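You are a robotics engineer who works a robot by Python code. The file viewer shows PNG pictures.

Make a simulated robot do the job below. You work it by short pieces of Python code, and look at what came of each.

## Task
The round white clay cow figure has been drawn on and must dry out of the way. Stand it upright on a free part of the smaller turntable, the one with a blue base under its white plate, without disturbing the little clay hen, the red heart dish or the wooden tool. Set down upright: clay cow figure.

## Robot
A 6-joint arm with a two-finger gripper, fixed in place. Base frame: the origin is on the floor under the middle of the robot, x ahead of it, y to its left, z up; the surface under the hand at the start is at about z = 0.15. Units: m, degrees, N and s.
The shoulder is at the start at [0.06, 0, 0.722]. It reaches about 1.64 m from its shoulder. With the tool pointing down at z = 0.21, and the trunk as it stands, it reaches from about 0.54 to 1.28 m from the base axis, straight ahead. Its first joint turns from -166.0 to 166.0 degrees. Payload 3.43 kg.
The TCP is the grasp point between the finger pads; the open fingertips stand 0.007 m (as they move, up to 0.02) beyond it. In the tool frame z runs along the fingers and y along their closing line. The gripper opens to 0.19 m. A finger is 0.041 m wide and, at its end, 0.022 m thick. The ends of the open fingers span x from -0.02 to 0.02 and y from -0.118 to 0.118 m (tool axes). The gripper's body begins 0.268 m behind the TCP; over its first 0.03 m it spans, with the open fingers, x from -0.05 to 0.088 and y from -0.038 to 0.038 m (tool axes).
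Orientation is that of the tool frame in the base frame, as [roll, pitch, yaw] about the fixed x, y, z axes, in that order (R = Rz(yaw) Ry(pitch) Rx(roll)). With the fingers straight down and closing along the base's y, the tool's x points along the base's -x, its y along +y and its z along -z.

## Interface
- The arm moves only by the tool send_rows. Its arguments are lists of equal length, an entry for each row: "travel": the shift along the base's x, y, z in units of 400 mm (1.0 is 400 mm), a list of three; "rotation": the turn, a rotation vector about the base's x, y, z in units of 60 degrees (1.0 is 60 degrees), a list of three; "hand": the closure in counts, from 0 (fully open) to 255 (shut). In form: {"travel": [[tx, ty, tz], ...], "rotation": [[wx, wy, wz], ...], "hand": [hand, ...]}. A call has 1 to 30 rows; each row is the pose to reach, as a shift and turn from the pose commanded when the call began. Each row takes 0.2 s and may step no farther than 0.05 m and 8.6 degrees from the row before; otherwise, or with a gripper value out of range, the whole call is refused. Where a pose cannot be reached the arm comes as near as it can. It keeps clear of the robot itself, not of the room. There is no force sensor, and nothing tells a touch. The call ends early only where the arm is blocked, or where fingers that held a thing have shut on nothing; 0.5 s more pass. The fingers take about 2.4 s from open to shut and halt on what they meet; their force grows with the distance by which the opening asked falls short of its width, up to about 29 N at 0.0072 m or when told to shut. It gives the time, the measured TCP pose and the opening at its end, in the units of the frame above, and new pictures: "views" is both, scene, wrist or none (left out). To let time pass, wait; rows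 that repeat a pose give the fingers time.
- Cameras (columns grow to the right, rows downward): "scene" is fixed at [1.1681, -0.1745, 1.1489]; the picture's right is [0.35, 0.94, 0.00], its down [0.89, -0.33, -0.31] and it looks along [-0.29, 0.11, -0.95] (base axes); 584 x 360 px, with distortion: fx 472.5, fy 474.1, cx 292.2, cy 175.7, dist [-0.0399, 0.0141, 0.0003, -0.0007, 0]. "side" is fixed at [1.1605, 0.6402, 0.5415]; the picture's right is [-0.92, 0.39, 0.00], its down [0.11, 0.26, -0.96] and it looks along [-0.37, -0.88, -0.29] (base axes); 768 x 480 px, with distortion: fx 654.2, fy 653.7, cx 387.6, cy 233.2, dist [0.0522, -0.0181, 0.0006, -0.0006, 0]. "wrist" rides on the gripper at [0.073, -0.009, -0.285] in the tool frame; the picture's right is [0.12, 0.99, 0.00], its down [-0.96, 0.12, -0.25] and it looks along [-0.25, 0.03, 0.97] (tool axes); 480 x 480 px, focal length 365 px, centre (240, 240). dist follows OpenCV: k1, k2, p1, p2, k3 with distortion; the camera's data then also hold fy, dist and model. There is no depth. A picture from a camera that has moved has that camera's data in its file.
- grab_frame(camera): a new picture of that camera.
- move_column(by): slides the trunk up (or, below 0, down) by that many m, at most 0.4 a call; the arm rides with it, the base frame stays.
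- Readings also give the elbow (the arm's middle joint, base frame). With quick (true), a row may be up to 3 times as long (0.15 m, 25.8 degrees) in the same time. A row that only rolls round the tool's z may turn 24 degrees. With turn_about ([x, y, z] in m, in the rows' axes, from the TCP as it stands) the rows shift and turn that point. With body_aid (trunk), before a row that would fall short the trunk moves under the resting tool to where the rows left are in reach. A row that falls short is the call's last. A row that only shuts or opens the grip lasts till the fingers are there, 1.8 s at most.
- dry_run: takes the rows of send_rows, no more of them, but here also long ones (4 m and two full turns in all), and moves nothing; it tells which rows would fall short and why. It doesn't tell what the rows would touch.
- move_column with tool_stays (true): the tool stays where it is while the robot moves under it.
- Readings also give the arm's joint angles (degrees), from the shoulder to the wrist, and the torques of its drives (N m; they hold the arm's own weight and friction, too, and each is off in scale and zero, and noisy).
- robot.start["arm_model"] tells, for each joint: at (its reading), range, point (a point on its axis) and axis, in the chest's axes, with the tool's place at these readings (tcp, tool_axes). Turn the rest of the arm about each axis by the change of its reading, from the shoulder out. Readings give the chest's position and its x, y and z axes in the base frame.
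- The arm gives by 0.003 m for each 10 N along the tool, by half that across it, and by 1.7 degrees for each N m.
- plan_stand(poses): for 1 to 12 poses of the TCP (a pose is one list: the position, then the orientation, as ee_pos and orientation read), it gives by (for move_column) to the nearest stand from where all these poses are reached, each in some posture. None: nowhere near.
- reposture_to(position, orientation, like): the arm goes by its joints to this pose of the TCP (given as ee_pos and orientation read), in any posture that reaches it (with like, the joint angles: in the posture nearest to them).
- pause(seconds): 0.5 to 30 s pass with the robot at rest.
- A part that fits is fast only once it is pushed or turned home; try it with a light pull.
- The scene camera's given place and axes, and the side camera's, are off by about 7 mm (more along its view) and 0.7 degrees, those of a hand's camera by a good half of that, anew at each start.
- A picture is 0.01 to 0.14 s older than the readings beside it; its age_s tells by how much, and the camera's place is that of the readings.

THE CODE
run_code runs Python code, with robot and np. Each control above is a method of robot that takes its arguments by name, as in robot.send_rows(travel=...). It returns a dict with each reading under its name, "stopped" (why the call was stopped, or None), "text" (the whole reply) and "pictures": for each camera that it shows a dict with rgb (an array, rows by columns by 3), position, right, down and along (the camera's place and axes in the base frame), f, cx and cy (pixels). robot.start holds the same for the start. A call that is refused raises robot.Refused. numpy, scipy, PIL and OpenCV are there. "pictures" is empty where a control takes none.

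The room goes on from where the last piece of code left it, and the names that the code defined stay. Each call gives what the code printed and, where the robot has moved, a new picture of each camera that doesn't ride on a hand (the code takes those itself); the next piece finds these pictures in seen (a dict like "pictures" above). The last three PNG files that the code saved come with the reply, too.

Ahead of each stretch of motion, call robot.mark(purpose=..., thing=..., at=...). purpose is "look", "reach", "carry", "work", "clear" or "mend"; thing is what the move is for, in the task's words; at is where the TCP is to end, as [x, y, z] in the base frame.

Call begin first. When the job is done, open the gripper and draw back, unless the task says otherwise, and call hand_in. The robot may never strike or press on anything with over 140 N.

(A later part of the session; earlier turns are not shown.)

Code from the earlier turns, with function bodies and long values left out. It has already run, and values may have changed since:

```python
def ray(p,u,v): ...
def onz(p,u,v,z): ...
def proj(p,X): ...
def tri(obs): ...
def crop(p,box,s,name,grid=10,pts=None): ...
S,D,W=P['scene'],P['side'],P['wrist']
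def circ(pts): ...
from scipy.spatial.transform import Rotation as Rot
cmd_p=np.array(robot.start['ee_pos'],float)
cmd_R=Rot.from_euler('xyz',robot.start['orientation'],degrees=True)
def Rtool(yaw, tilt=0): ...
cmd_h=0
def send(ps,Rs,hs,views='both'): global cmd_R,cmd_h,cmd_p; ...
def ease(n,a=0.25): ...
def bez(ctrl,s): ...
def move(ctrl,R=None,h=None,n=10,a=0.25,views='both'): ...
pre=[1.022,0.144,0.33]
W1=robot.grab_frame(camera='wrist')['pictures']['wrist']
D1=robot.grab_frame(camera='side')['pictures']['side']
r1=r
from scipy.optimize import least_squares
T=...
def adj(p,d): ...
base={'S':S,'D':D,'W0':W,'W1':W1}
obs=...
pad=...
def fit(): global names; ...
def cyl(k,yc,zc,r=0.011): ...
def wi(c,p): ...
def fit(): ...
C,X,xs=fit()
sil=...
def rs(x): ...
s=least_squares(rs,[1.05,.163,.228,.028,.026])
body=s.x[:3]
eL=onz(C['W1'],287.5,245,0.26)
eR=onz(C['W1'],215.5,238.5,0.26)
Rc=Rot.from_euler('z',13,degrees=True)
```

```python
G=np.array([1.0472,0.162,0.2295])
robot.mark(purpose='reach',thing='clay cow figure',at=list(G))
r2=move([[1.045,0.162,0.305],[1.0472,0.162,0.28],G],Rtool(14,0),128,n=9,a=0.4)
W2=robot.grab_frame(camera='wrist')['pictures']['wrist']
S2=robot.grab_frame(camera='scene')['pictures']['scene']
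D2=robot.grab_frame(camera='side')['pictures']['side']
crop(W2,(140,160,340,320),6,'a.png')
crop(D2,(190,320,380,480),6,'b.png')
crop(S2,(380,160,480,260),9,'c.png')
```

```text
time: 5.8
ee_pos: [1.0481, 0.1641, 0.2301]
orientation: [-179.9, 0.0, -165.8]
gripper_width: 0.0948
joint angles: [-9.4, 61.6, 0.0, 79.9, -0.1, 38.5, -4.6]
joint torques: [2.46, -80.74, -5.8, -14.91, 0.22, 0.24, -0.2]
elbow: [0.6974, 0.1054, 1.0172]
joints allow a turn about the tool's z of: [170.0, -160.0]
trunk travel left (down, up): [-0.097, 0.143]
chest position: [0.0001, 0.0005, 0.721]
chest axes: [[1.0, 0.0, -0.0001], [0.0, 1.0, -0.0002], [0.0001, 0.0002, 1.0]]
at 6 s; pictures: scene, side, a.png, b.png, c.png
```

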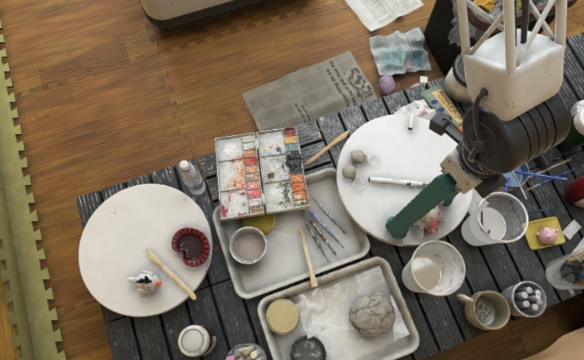

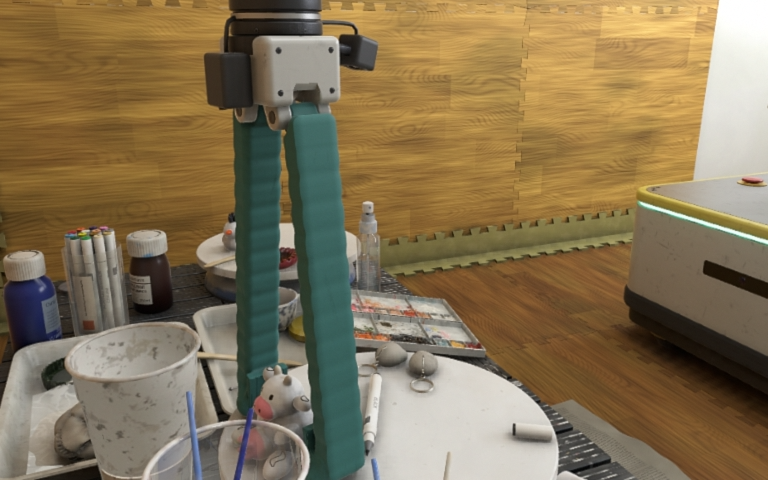

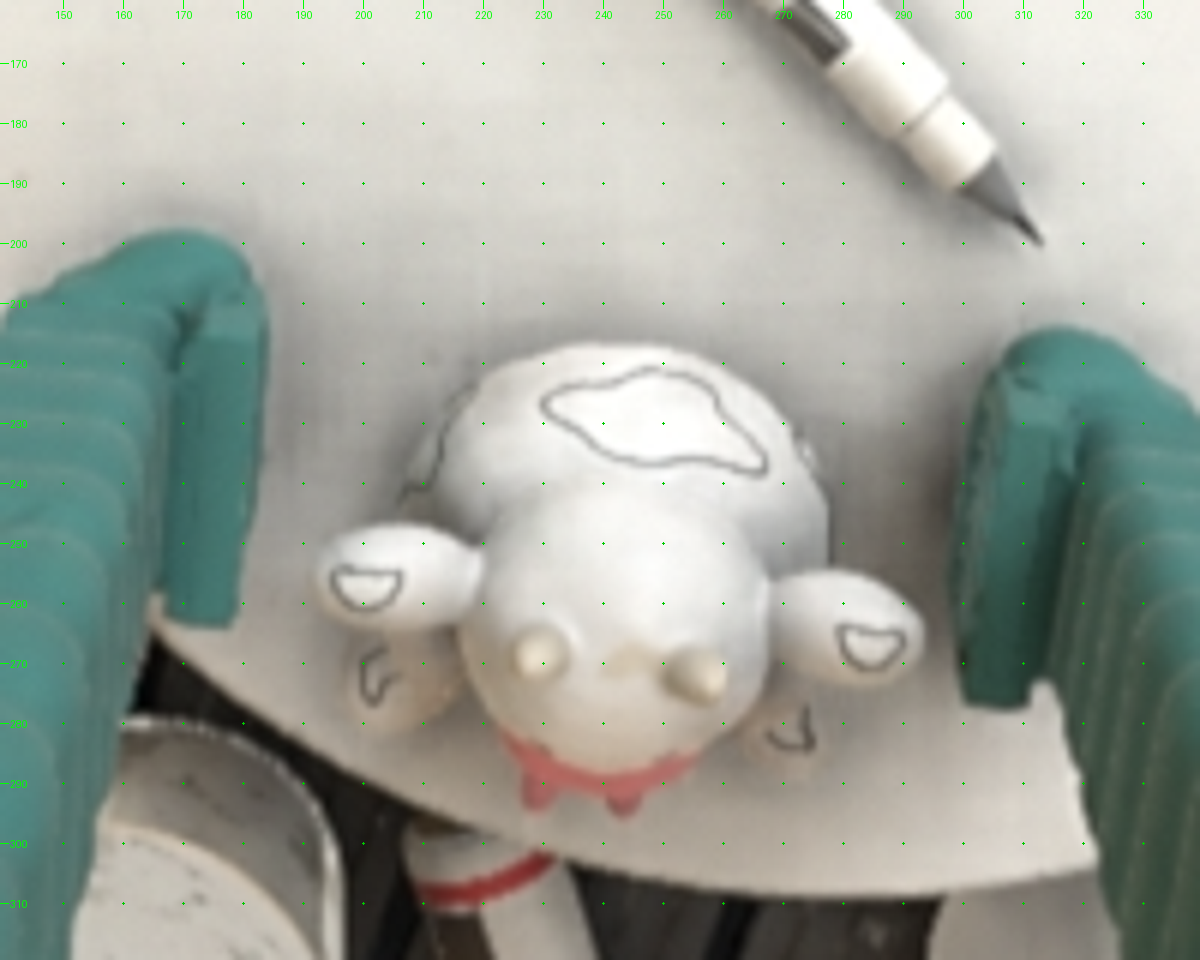

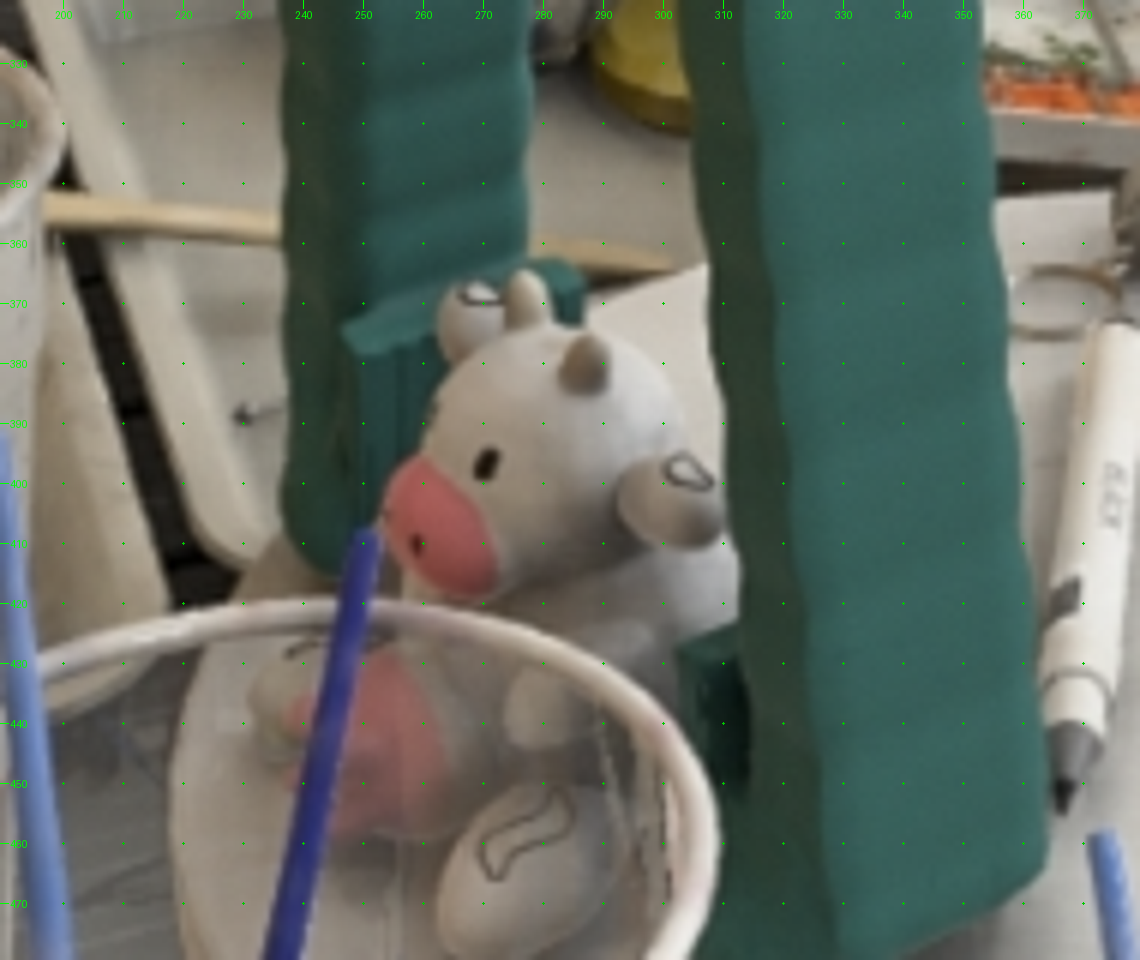

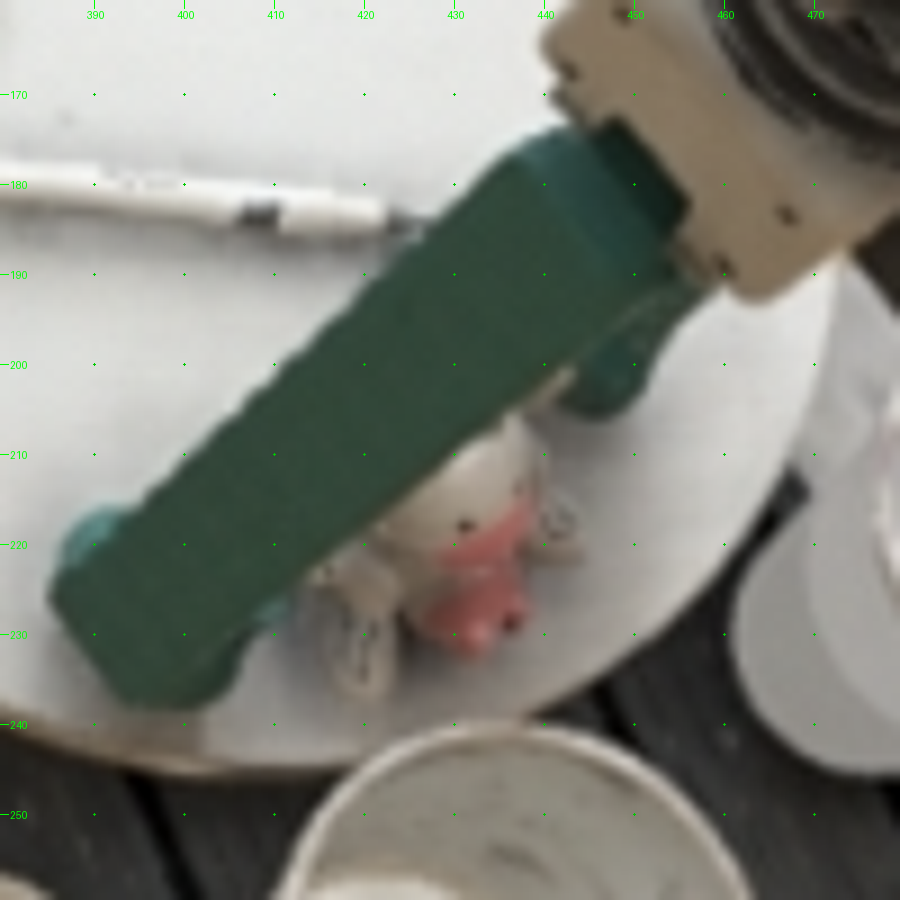

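```python
T[2]=(np.array(r2['ee_pos']),Rot.from_euler('xyz',r2['orientation'],degrees=True)); base['W2']=W2
for n,uv in {'hornL':(256.5,273.3),'hornR':(228.8,269.8),'earLs':(284.6,267),'earRs':(200.6,257),'pentip':(313.3,200.3),'head':(241.7,262.5)}.items(): obs[n]['W2']=uv
pad+=[(2,-1,-1,'D',249,378.5),(2,1,-1,'D',287,366.5),(2,-1,-1,'W2',178.5,263.7),(2,1,-1,'W2',181.5,215.5),(2,-1,1,'W2',300.3,277.5),(2,1,1,'W2',306.5,229),(2,-1,1,'D',302.5,427.7),(2,-1,-1,'S',411.5,227.5)]
C,X,xs=fit()
for n in ('earLs','earRs','head'): print(n,T[2][1].inv().apply(X[n]-T[2][0]).round(4))
print('earL centre',T[2][1].inv().apply(tri([(C['D'],301.5,403),(C['W2'],280.5,263.8),(C['W1'],278.5,244)])[0]-T[2][0]))
print('body side',T[2][1].inv().apply(onz(C['W2'],278,252,.227)-T[2][0]),T[2][1].inv().apply(onz(C['W2'],205.5,245,.227)-T[2][0]))
```

```text
[[ 0.0026  0.002  -0.0083  0.0043  0.0104 -0.008 ]
 [-0.0064  0.005  -0.0021  0.0012  0.0058 -0.0016]
 [ 0.      0.0018  0.0028 -0.0003 -0.0034  0.0079]] [ 0.0185  0.0861 -0.0351  0.0526 -0.0242  0.0465 -0.0227] rms 0.8380854065250454
hornL [1.0561 0.1748 0.2766] [0.0005 0.0006 0.0015]
hornR [1.0599 0.1565 0.2777] [0.0005 0.0005 0.0016]
earLs [1.0481 0.1939 0.2659] [0.0004 0.0006 0.0015]
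earRs [1.0619 0.1359 0.2659] [0.0005 0.0005 0.0016]
pentip [1.0009 0.2075 0.2104] [0.0005 0.0006 0.0016]
ring1 [0.9083 0.1192 0.2074] [0.0008 0.0008 0.0016]
ring2 [0.9484 0.0686 0.2075] [0.0007 0.0008 0.0016]
spotB [0.9455 0.1366 0.2054] [0.0007 0.0007 0.0016]
spotB2 [0.8736 0.1788 0.2055] [0.0009 0.0008 0.0016]
spotB3 [0.9412 0.1749 0.2053] [0.0007 0.0008 0.0016]
cap [0.8703 0.2233 0.2107] [0.0009 0.0008 0.0015]
beak [ 1.0093 -0.371   0.2446] [0.0011 0.0013 0.0017]
tooltip [ 0.9281 -0.3837  0.2107] [0.0012 0.0013 0.0018]
toolend [ 1.0574 -0.3185  0.2113] [0.0011 0.0014 0.0018]
spotS [ 0.835  -0.427   0.2088] [0.0012 0.0014 0.0018]
spotS2 [ 0.8561 -0.2839  0.208 ] [0.0011 0.0012 0.0016]
spray [ 0.8192 -0.2549  0.3011] [0.0008 0.0009 0.0013]
brush1 [1.0321 0.2995 0.2764] [0.0007 0.0009 0.0016]
palblob [ 0.8565 -0.0957  0.1744] [0.001  0.0011 0.0014]
palcorner [ 0.9172 -0.2256  0.1923] [0.001  0.0011 0.0015]
head [1.059  0.1659 0.2551] [0.0005 0.0006 0.0016]
earLs [-0.0073  0.0288 -0.0359]
earRs [-0.0065 -0.0308 -0.0358]
head [-0.011 -0.001 -0.025]
earL centre [-0.00744792  0.02612027 -0.03004563]
body side [-0.00759757  0.02816797  0.00305084] [-0.00818146 -0.0307785   0.00315372]
at 6 s; pictures: none, as the robot has not moved
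```

```python
robot.mark(purpose='reach',thing='clay cow figure',at=list(G))
hs=[145,160,170,177,183]
r3=send([cmd_p]*len(hs),[cmd_R]*len(hs),hs)
W3=robot.grab_frame(camera='wrist')['pictures']['wrist']
D3=robot.grab_frame(camera='side')['pictures']['side']
crop(W3,(140,160,340,320),6,'a.png')
crop(D3,(190,320,380,480),6,'b.png')
```

```text
time: 8.6
ee_pos: [1.0477, 0.1618, 0.2292]
orientation: [-179.9, 0.0, -165.8]
gripper_width: 0.0577
joint angles: [-9.4, 61.6, 0.0, 79.9, -0.2, 38.4, -4.6]
joint torques: [1.81, -80.42, -5.85, -15.06, 0.02, 0.29, -0.16]
elbow: [0.6974, 0.1054, 1.0172]
joints allow a turn about the tool's z of: [170.0, -160.0]
trunk travel left (down, up): [-0.097, 0.143]
chest position: [0.0001, 0.0005, 0.721]
chest axes: [[1.0, 0.0, -0.0001], [0.0, 1.0, -0.0001], [0.0001, 0.0001, 1.0]]
at 9 s; pictures: scene, side, a.png, b.png
```

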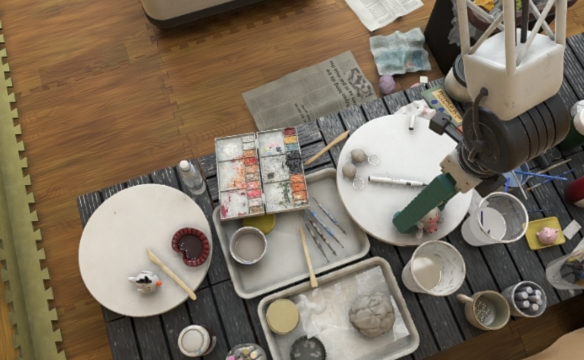

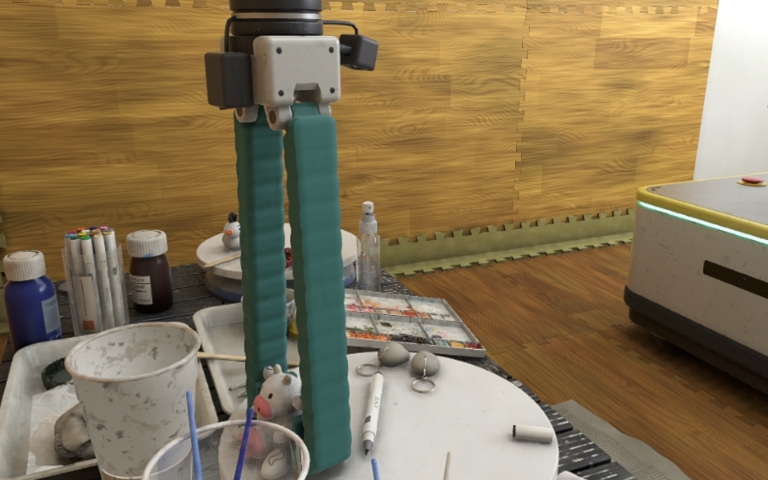

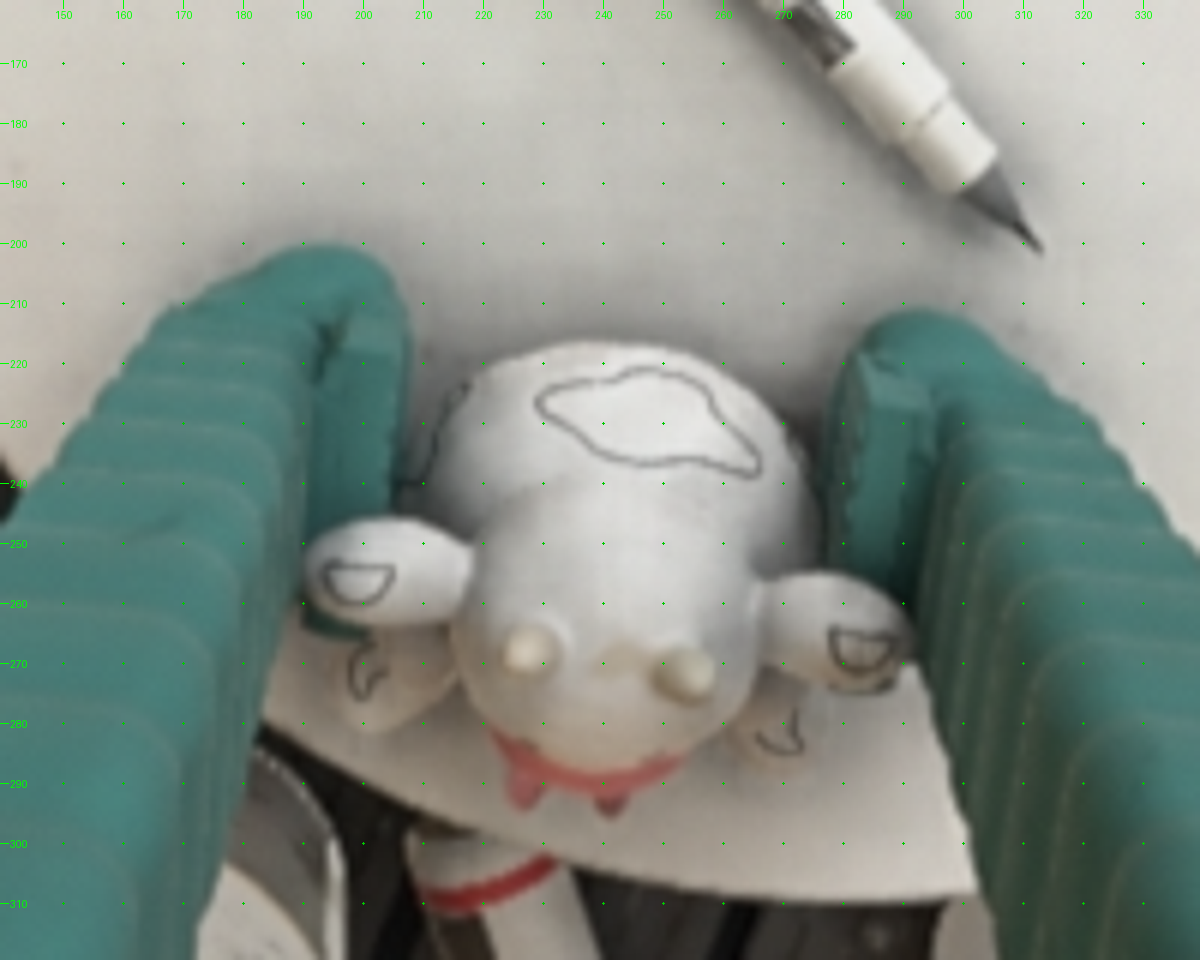

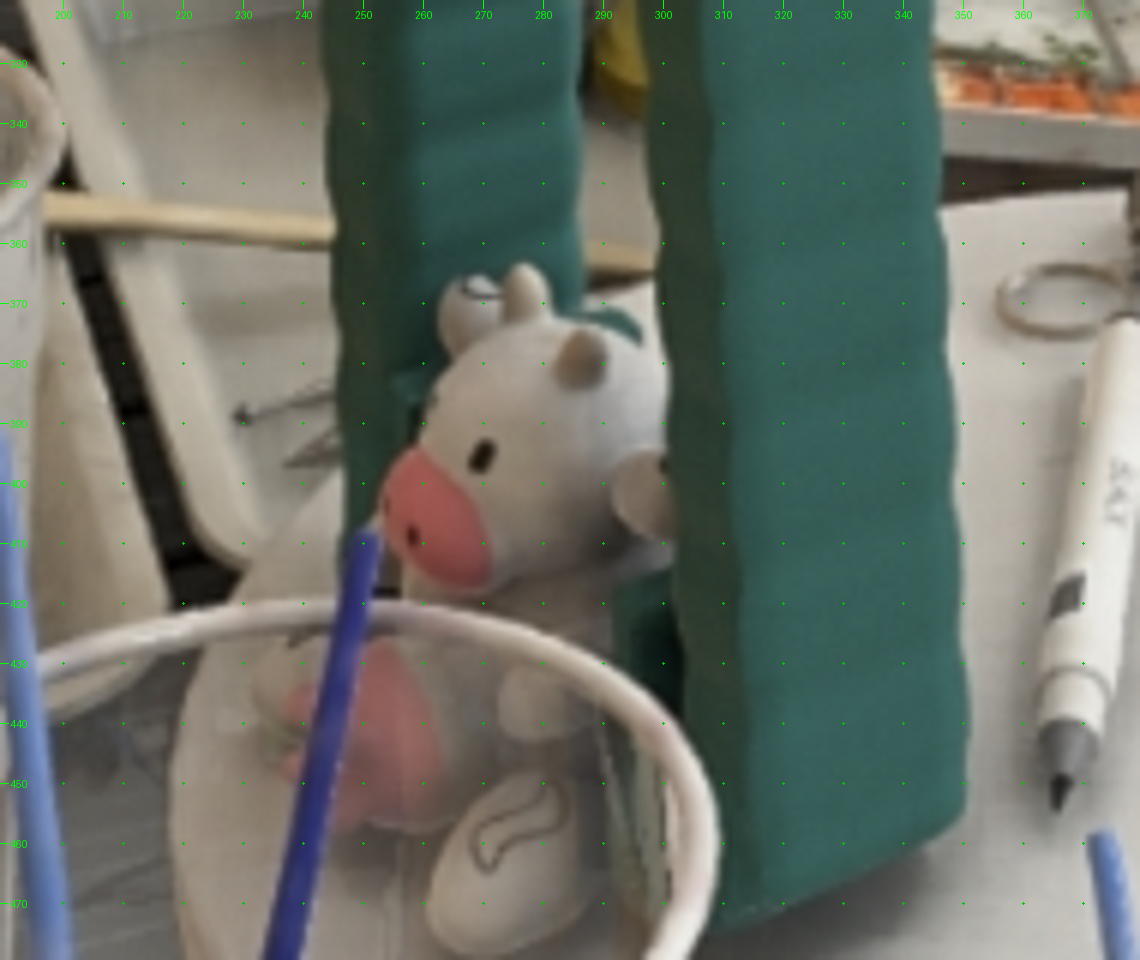

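```python
Pl=np.array([0.855,-0.428,0.2325])
robot.mark(purpose='carry',thing='clay cow figure',at=list(Pl))
ctrl=[[G[0],G[1],0.39],[1.035,0.125,0.39],[0.868,-0.39,0.38],[Pl[0],Pl[1],0.37],[Pl[0],Pl[1],0.255]]
pp=bez([cmd_p]+ctrl,ease(25,0.28));print(np.linalg.norm(np.diff(pp,axis=0),axis=1).max());print(pp.round(3))
r4=move(ctrl,n=25,a=0.28)
W4=robot.grab_frame(camera='wrist')['pictures']['wrist']
S4=robot.grab_frame(camera='scene')['pictures']['scene']
D4=robot.grab_frame(camera='side')['pictures']['side']
crop(W4,(140,160,340,320),6,'a.png')
crop(D4,(220,160,380,290),7,'b.png')
crop(W4,(0,0,480,480),2,'c.png',grid=20)
```

```text
0.0424894376875371
[[ 1.047  0.162  0.23 ]
 [ 1.047  0.162  0.236]
 [ 1.047  0.162  0.248]
 [ 1.047  0.16   0.269]
 [ 1.044  0.153  0.299]
 [ 1.038  0.133  0.329]
 [ 1.026  0.098  0.349]
 [ 1.014  0.06   0.361]
 [ 1.001  0.02   0.368]
 [ 0.988 -0.021  0.372]
 [ 0.975 -0.061  0.374]
 [ 0.962 -0.101  0.375]
 [ 0.948 -0.142  0.374]
 [ 0.935 -0.182  0.373]
 [ 0.922 -0.222  0.37 ]
 [ 0.909 -0.263  0.366]
 [ 0.896 -0.303  0.361]
 [ 0.883 -0.342  0.353]
 [ 0.871 -0.38   0.34 ]
 [ 0.861 -0.409  0.319]
 [ 0.856 -0.424  0.294]
 [ 0.855 -0.427  0.273]
 [ 0.855 -0.428  0.261]
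 [ 0.855 -0.428  0.256]
 [ 0.855 -0.428  0.255]]
time: 13.8
ee_pos: [0.8566, -0.4288, 0.2554]
orientation: [-179.9, -0.1, -165.8]
gripper_width: 0.0566
joint angles: [28.3, 54.8, 0.0, 95.1, -0.3, 30.0, -42.2]
joint torques: [2.62, -77.32, -7.04, -13.58, 0.15, 0.15, -0.22]
elbow: [0.5931, -0.2873, 1.0894]
joints allow a turn about the tool's z of: [210.0, -130.0]
trunk travel left (down, up): [-0.097, 0.143]
chest position: [0.0001, 0.0002, 0.721]
chest axes: [[1.0, 0.0, -0.0002], [0.0, 1.0, 0.0002], [0.0002, -0.0002, 1.0]]
at 14 s; pictures: scene, side, a.png, b.png, c.png
```

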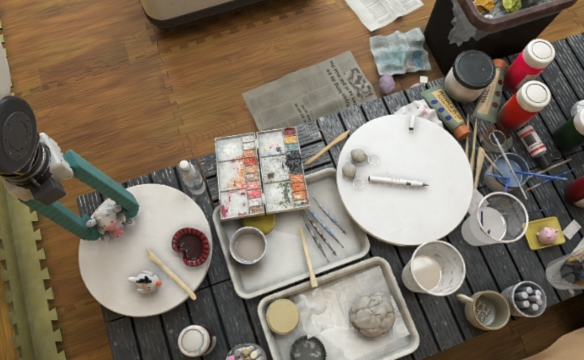

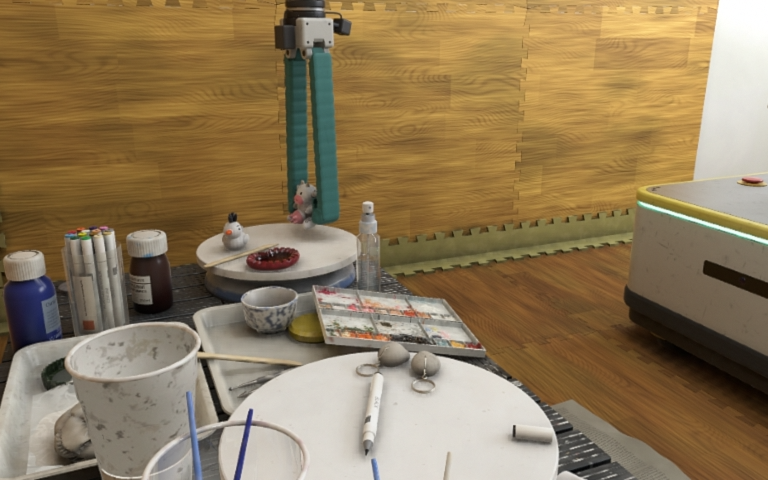

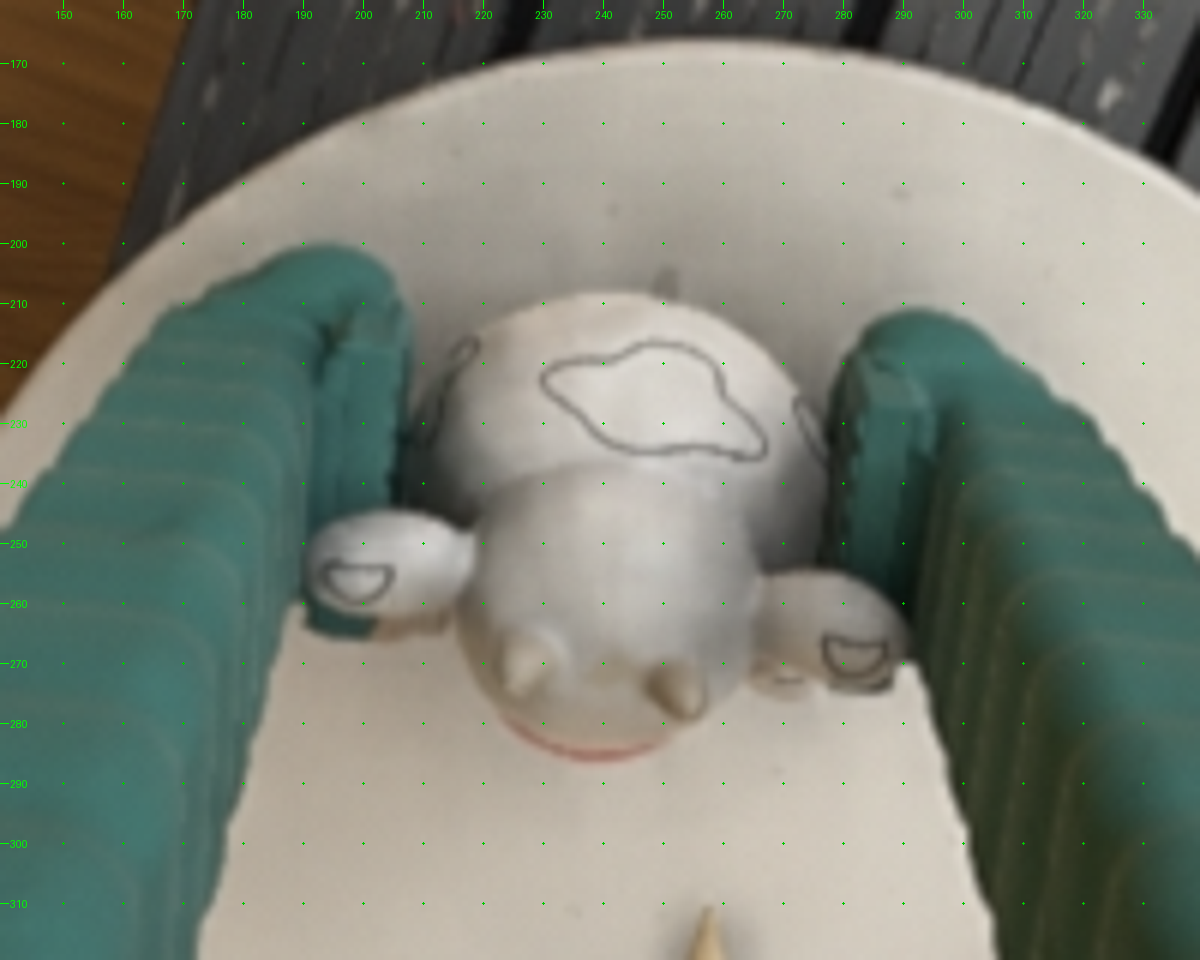

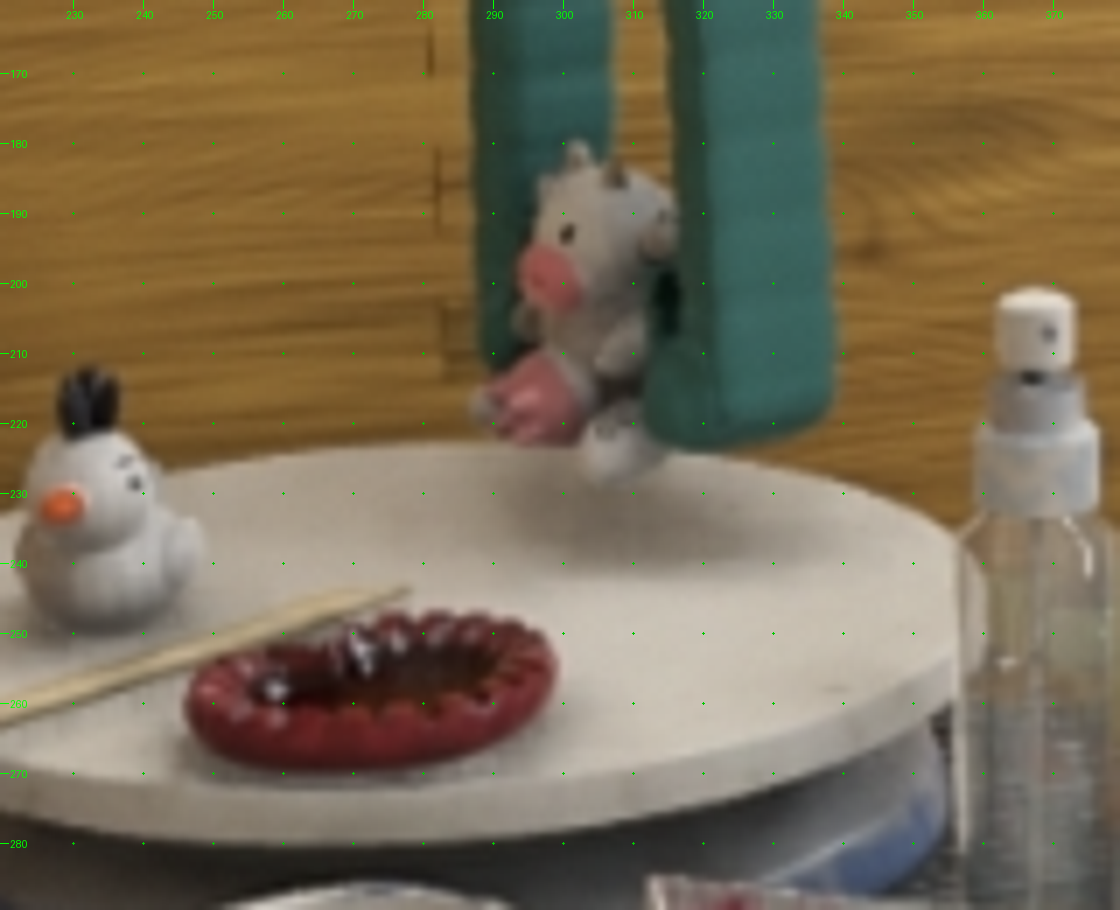

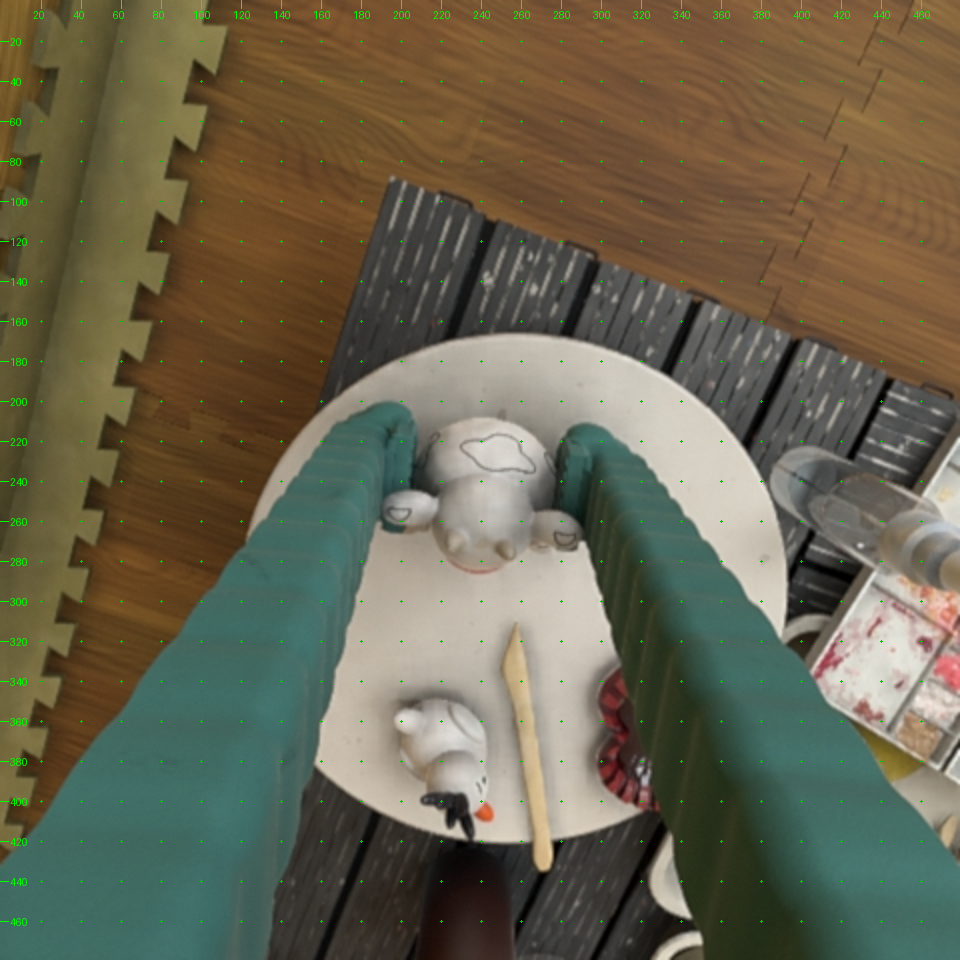

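```python
T[3]=(np.array(r4['ee_pos']),Rot.from_euler('xyz',r4['orientation'],degrees=True))
# average the reading noise with the commanded poses
def recam(Wk,Tk,pnew):
    q=dict(Wk); q['position']=pnew+Tk[1].apply([0.073,-0.0085,-0.2855]); return q
cm={0:np.array(robot.start['ee_pos']),1:np.array(pre),2:G,3:np.array([Pl[0],Pl[1],0.255])}
for k,w in ((0,W),(1,W1),(2,W2),(3,W4)): print(k,(T[k][0]-cm[k]).round(4),(w['position']-T[k][1].apply([0.073,-0.0085,-0.2855])-cm[k]).round(4))
off=np.array([0.0009,0,0.0001])
for k,c,w in ((0,'W0',W),(1,'W1',W1),(2,'W2',W2),(3,'W4',W4)):
    T[k]=(cm[k]+off,T[k][1]); base[c]=recam(w,T[k],T[k][0])
obs['spotS']['W4']=(250.5,206.7);obs['tooltip']['W4']=(257.5,310.5);obs['beak']['W4']=(241.5,405.7);obs['toolend']['W4']=(271.5,434.5);obs['spotS2']['W4']=(381.5,278)
obs['patchR']={'W1':(242.7,215.7),'W2':(230.3,227.3),'S':(415,205.7)}
obs['patchL']={'W1':(270,223),'W2':(267,237.5),'D':(313.5,412)}
obs['eyeL']={'S':(437,213.5),'D':(270.5,397)}
obs['legLs']={'S':(441.5,217.5),'D':(277,458)}
obs['legLs_front']={'W2':(272,284.3),'D':(272,466)}
pad+=[(3,-1,-1,'W4',201.5,265.7),(3,1,-1,'W4',205.5,217.5),(3,1,1,'W4',283.5,227),(3,-1,1,'W4',277.5,275),(3,-1,1,'D',311.5,197)]
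C,X,xs=fit()
crop(S4,(70,180,150,250),13,'a.png')
crop(D4,(280,172,345,240),15,'b.png',grid=5)
```

```text
0 [0. 0. 0.] [0.0007 0.001  0.0013]
1 [ 0.0018 -0.0005  0.    ] [ 0.0011 -0.001  -0.0004]
2 [0.0009 0.0021 0.0006] [ 0.0012 -0.0009 -0.0013]
3 [ 0.0016 -0.0008  0.0004] [ 0.0002 -0.0012  0.0001]
[[ 0.0012  0.0025 -0.0086  0.0048  0.0119 -0.011 ]
 [-0.0047  0.0009 -0.0012 -0.0036  0.0035  0.0005]
 [-0.0018  0.0008  0.003  -0.0032  0.0005  0.0073]] [ 0.0184  0.0871 -0.0333  0.0524 -0.0258  0.0457 -0.0243  0.0285 -0.0249] rms 0.5568250926310593
hornL [1.0556 0.1749 0.2786] [0.0004 0.0004 0.0013]
hornR [1.0594 0.1566 0.2796] [0.0004 0.0004 0.0013]
earLs [1.0477 0.1939 0.2679] [0.0004 0.0004 0.0013]
earRs [1.0615 0.1361 0.2678] [0.0004 0.0004 0.0013]
pentip [1.0007 0.2077 0.2123] [0.0004 0.0005 0.0014]
ring1 [0.9086 0.1196 0.2089] [0.0006 0.0006 0.0013]
ring2 [0.9487 0.0692 0.2089] [0.0005 0.0007 0.0013]
spotB [0.9457 0.1371 0.207 ] [0.0006 0.0006 0.0013]
spotB2 [0.8739 0.179  0.207 ] [0.0007 0.0007 0.0014]
spotB3 [0.9413 0.1752 0.207 ] [0.0006 0.0007 0.0014]
cap [0.8704 0.2233 0.2123] [0.0007 0.0007 0.0014]
beak [ 1.0098 -0.3705  0.2446] [0.0007 0.0007 0.0012]
tooltip [ 0.9288 -0.3839  0.2099] [0.0007 0.0006 0.0012]
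toolend [ 1.0577 -0.3181  0.2112] [0.0008 0.0008 0.0012]
spotS [ 0.836  -0.427   0.2079] [0.0006 0.0006 0.0014]
spotS2 [ 0.8565 -0.2842  0.2073] [0.0006 0.0007 0.0011]
spray [ 0.8196 -0.2557  0.3003] [0.0007 0.0007 0.0012]
brush1 [1.0315 0.2993 0.2786] [0.0006 0.0008 0.0013]
palblob [ 0.8569 -0.096   0.1744] [0.0008 0.0009 0.0012]
palcorner [ 0.9177 -0.2258  0.1921] [0.0008 0.0009 0.0013]
head [1.0586 0.1661 0.2571] [0.0004 0.0005 0.0013]
patchR [1.0386 0.1492 0.2462] [0.0008 0.0005 0.003 ]
patchL [1.0367 0.1784 0.2439] [0.0005 0.0005 0.0013]
eyeL [1.0704 0.1771 0.265 ] [0.0006 0.0011 0.0015]
legLs [1.0727 0.1996 0.2244] [0.0006 0.0012 0.0016]
legLs_front [1.078  0.2014 0.2201] [0.0008 0.0008 0.0015]
at 14 s; pictures: a.png, b.png
```

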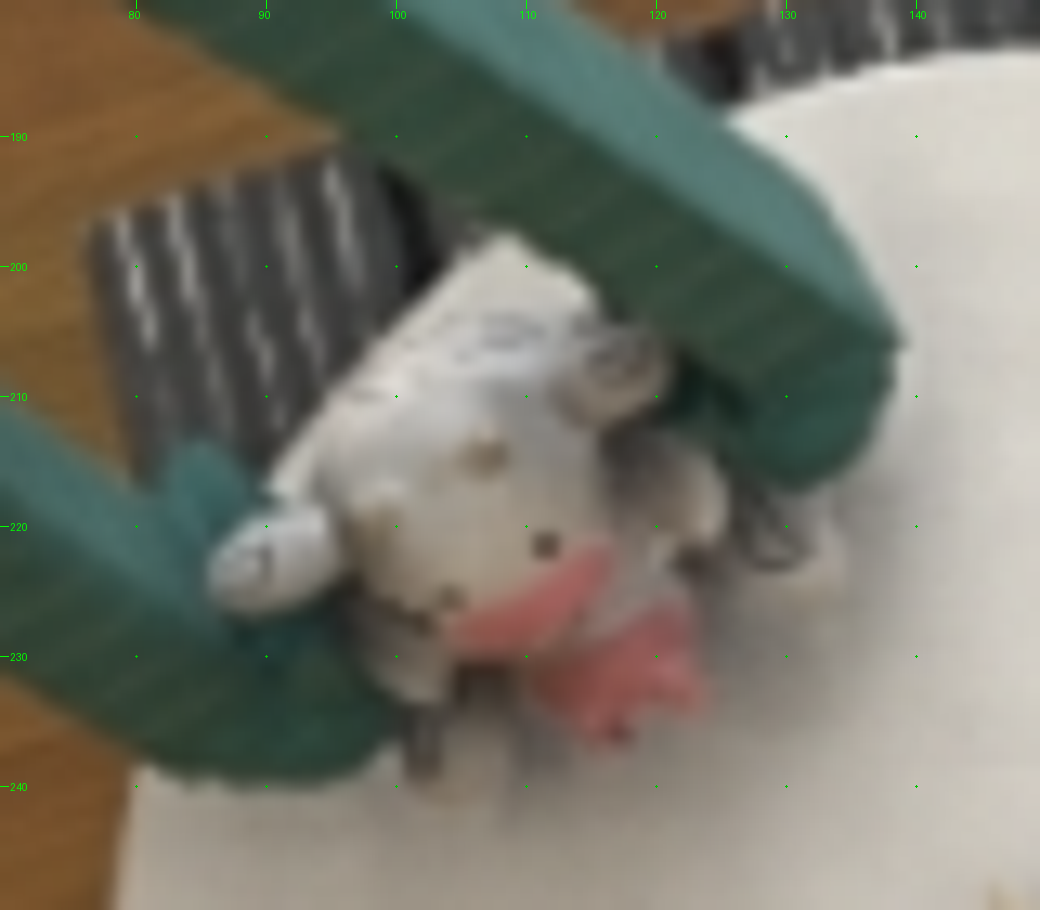

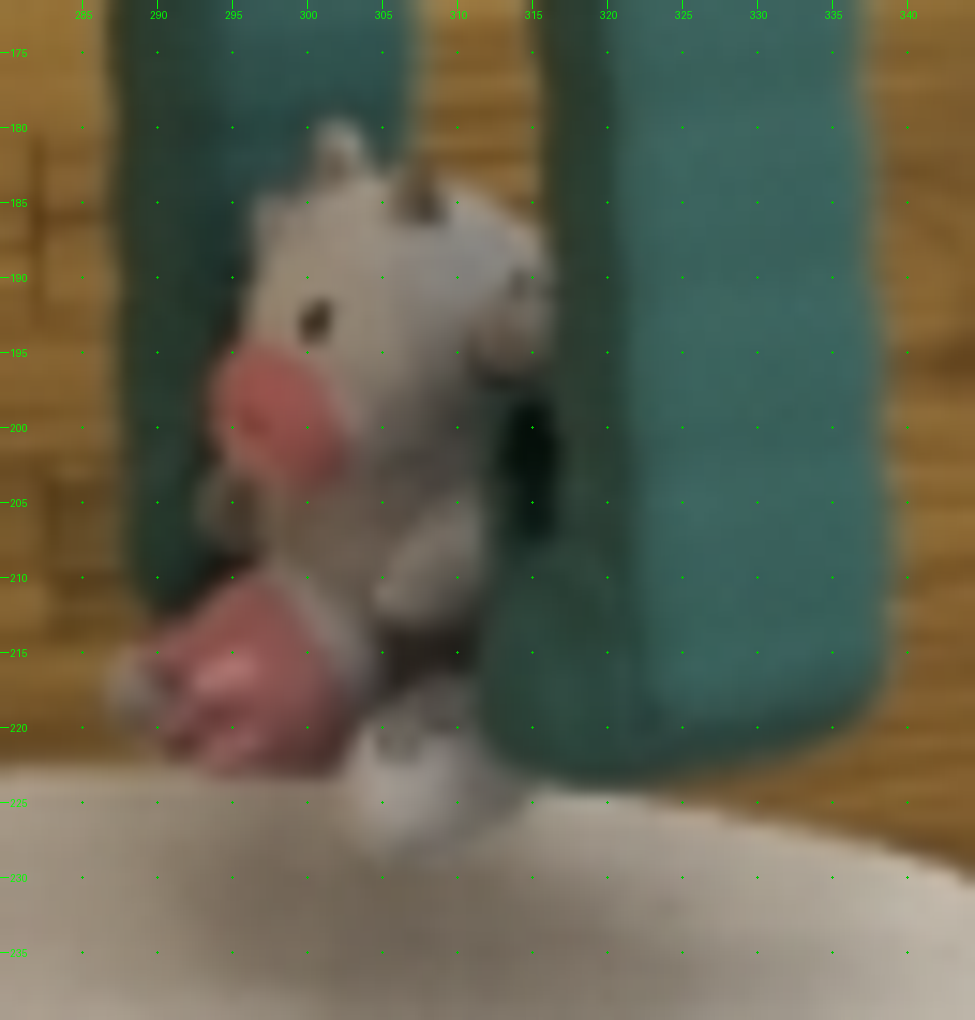

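```python
bc=np.array([1.056,0.165,0.2285])
now=[('hornL','W4',254.5,278),('hornR','W4',226,274),('earLs','W4',282,268.7),('earRs','W4',199.2,256.3),('patchR','W4',230,222.7),('patchL','W4',267,235),('head','W4',240.5,260.7),('legLs_front','W4',271,272.7),
('hornL','D',307.3,183),('hornR','D',302,180),('eyeL','D',300.6,193),('earLs','D',315,190.3),('legLs_front','D',306,221.5),
('eyeL','S',111.5,221.5),('hornL','S',106.3,214.3),('hornR','S',98.3,220.3),('earLs','S',117.5,206.5),('earRs','S',89,222.5),('legLs_front','S',129.5,222.7)]
def rf(x):
    R=Rc*Rot.from_rotvec(x[3:])*Rc.inv()
    return np.concatenate([proj(C[c],x[:3]+R.apply(X[n]-bc))[0]-(u,v) for n,c,u,v in now])
s=least_squares(rf,[0.86,-0.425,0.25,0,0,0],loss='soft_l1',x_scale=.01)
print(s.x[:3].round(4),np.degrees(s.x[3:]).round(1),s.fun.round(1))
Rcow=Rc*Rot.from_rotvec(s.x[3:])*Rc.inv(); pc=s.x[:3]
print('body in tool before',T[2][1].inv().apply(bc-T[2][0]),'now',T[3][1].inv().apply(pc-T[3][0]))
zb=0.207-bc[2]
for t in (0,8,10,12,14):
    Rn=Rtool(14,t)*Rtool(14,0).inv()
    pts=np.array([Rn.apply(pc-T[3][0]+Rcow.apply(Rc.apply(q))) for q in ([0,0,zb],[-.012,0,zb],[.025,.028,zb],[.025,-.028,zb])])
    tip=-(0.02*np.cos(np.radians(t))+0.018*np.sin(np.radians(t)))
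    print(t,pts[0].round(4),pts[:,2].round(4),round(tip,4))
```

```text
[ 0.8576 -0.4278  0.2538] [-0.2 11.8 -2. ] [-1.1 -0.9  0.3 -0.9  0.3  0.8 -0.1  0.5  0.1  1.   0.4 -0.6  0.   0.1
 -0.2 -0.8 -0.6 -0.6 -0.2 -0.2 -0.2 -0.5  0.5 -0.4 -0.5  0.8  0.6  0.1
  0.8 -0.4 -0.8 -1.6  0.1  0.8 -0.4  0.8  1.5  0.1]
body in tool before [-0.00839454  0.00097233  0.0010983 ] now [-0.001667   -0.00016274  0.00127483]
0 [-0.0026 -0.0007 -0.0223] [-0.0223 -0.0199 -0.0276 -0.0272] -0.02
8 [ 0.0004  0.     -0.0225] [-0.0225 -0.0217 -0.0241 -0.0241] -0.0223
10 [ 0.0012  0.0002 -0.0225] [-0.0225 -0.0221 -0.0232 -0.0233] -0.0228
12 [ 0.0019  0.0004 -0.0224] [-0.0224 -0.0224 -0.0222 -0.0224] -0.0233
14 [ 0.0027  0.0006 -0.0223] [-0.0223 -0.0228 -0.0212 -0.0215] -0.0238
at 14 s; pictures: none, as the robot has not moved
```

```python
Pl=np.array([0.861,-0.426,0.2308])
robot.mark(purpose='carry',thing='clay cow figure',at=list(Pl))
n=7
s_=ease(n,0.45); sr=np.r_[ease(5,0.45),1,1]
p0=cmd_p.copy()
ps=[np.r_[p0[:2]+(Pl[:2]-p0[:2])*b,p0[2]+(Pl[2]-p0[2])*a] for a,b in zip(s_,sr)]
r5=send(ps,[Rtool(14,10.5*b) for b in sr],[cmd_h]*n)
W5=robot.grab_frame(camera='wrist')['pictures']['wrist']
S5=robot.grab_frame(camera='scene')['pictures']['scene']
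D5=robot.grab_frame(camera='side')['pictures']['side']
crop(W5,(140,160,340,320),6,'a.png')
crop(D5,(265,180,350,260),13,'b.png',grid=5)
crop(S5,(75,180,155,255),13,'c.png')
```

```text
time: 15.4
ee_pos: [0.8631, -0.4262, 0.2315]
orientation: [179.8, 10.4, -165.9]
gripper_width: 0.0566
joint angles: [31.4, 54.8, 0.0, 101.5, 24.7, 18.0, -68.7]
joint torques: [1.06, -74.07, -7.38, -11.42, 0.36, 0.13, -0.14]
elbow: [0.5749, -0.3161, 1.0903]
joints allow a turn about the tool's z of: [240.0, -100.0]
trunk travel left (down, up): [-0.097, 0.143]
chest position: [0.0001, 0.0002, 0.7211]
chest axes: [[1.0, 0.0, -0.0001], [0.0, 1.0, 0.0002], [0.0001, -0.0002, 1.0]]
at 15 s; pictures: scene, side, a.png, b.png, c.png
```

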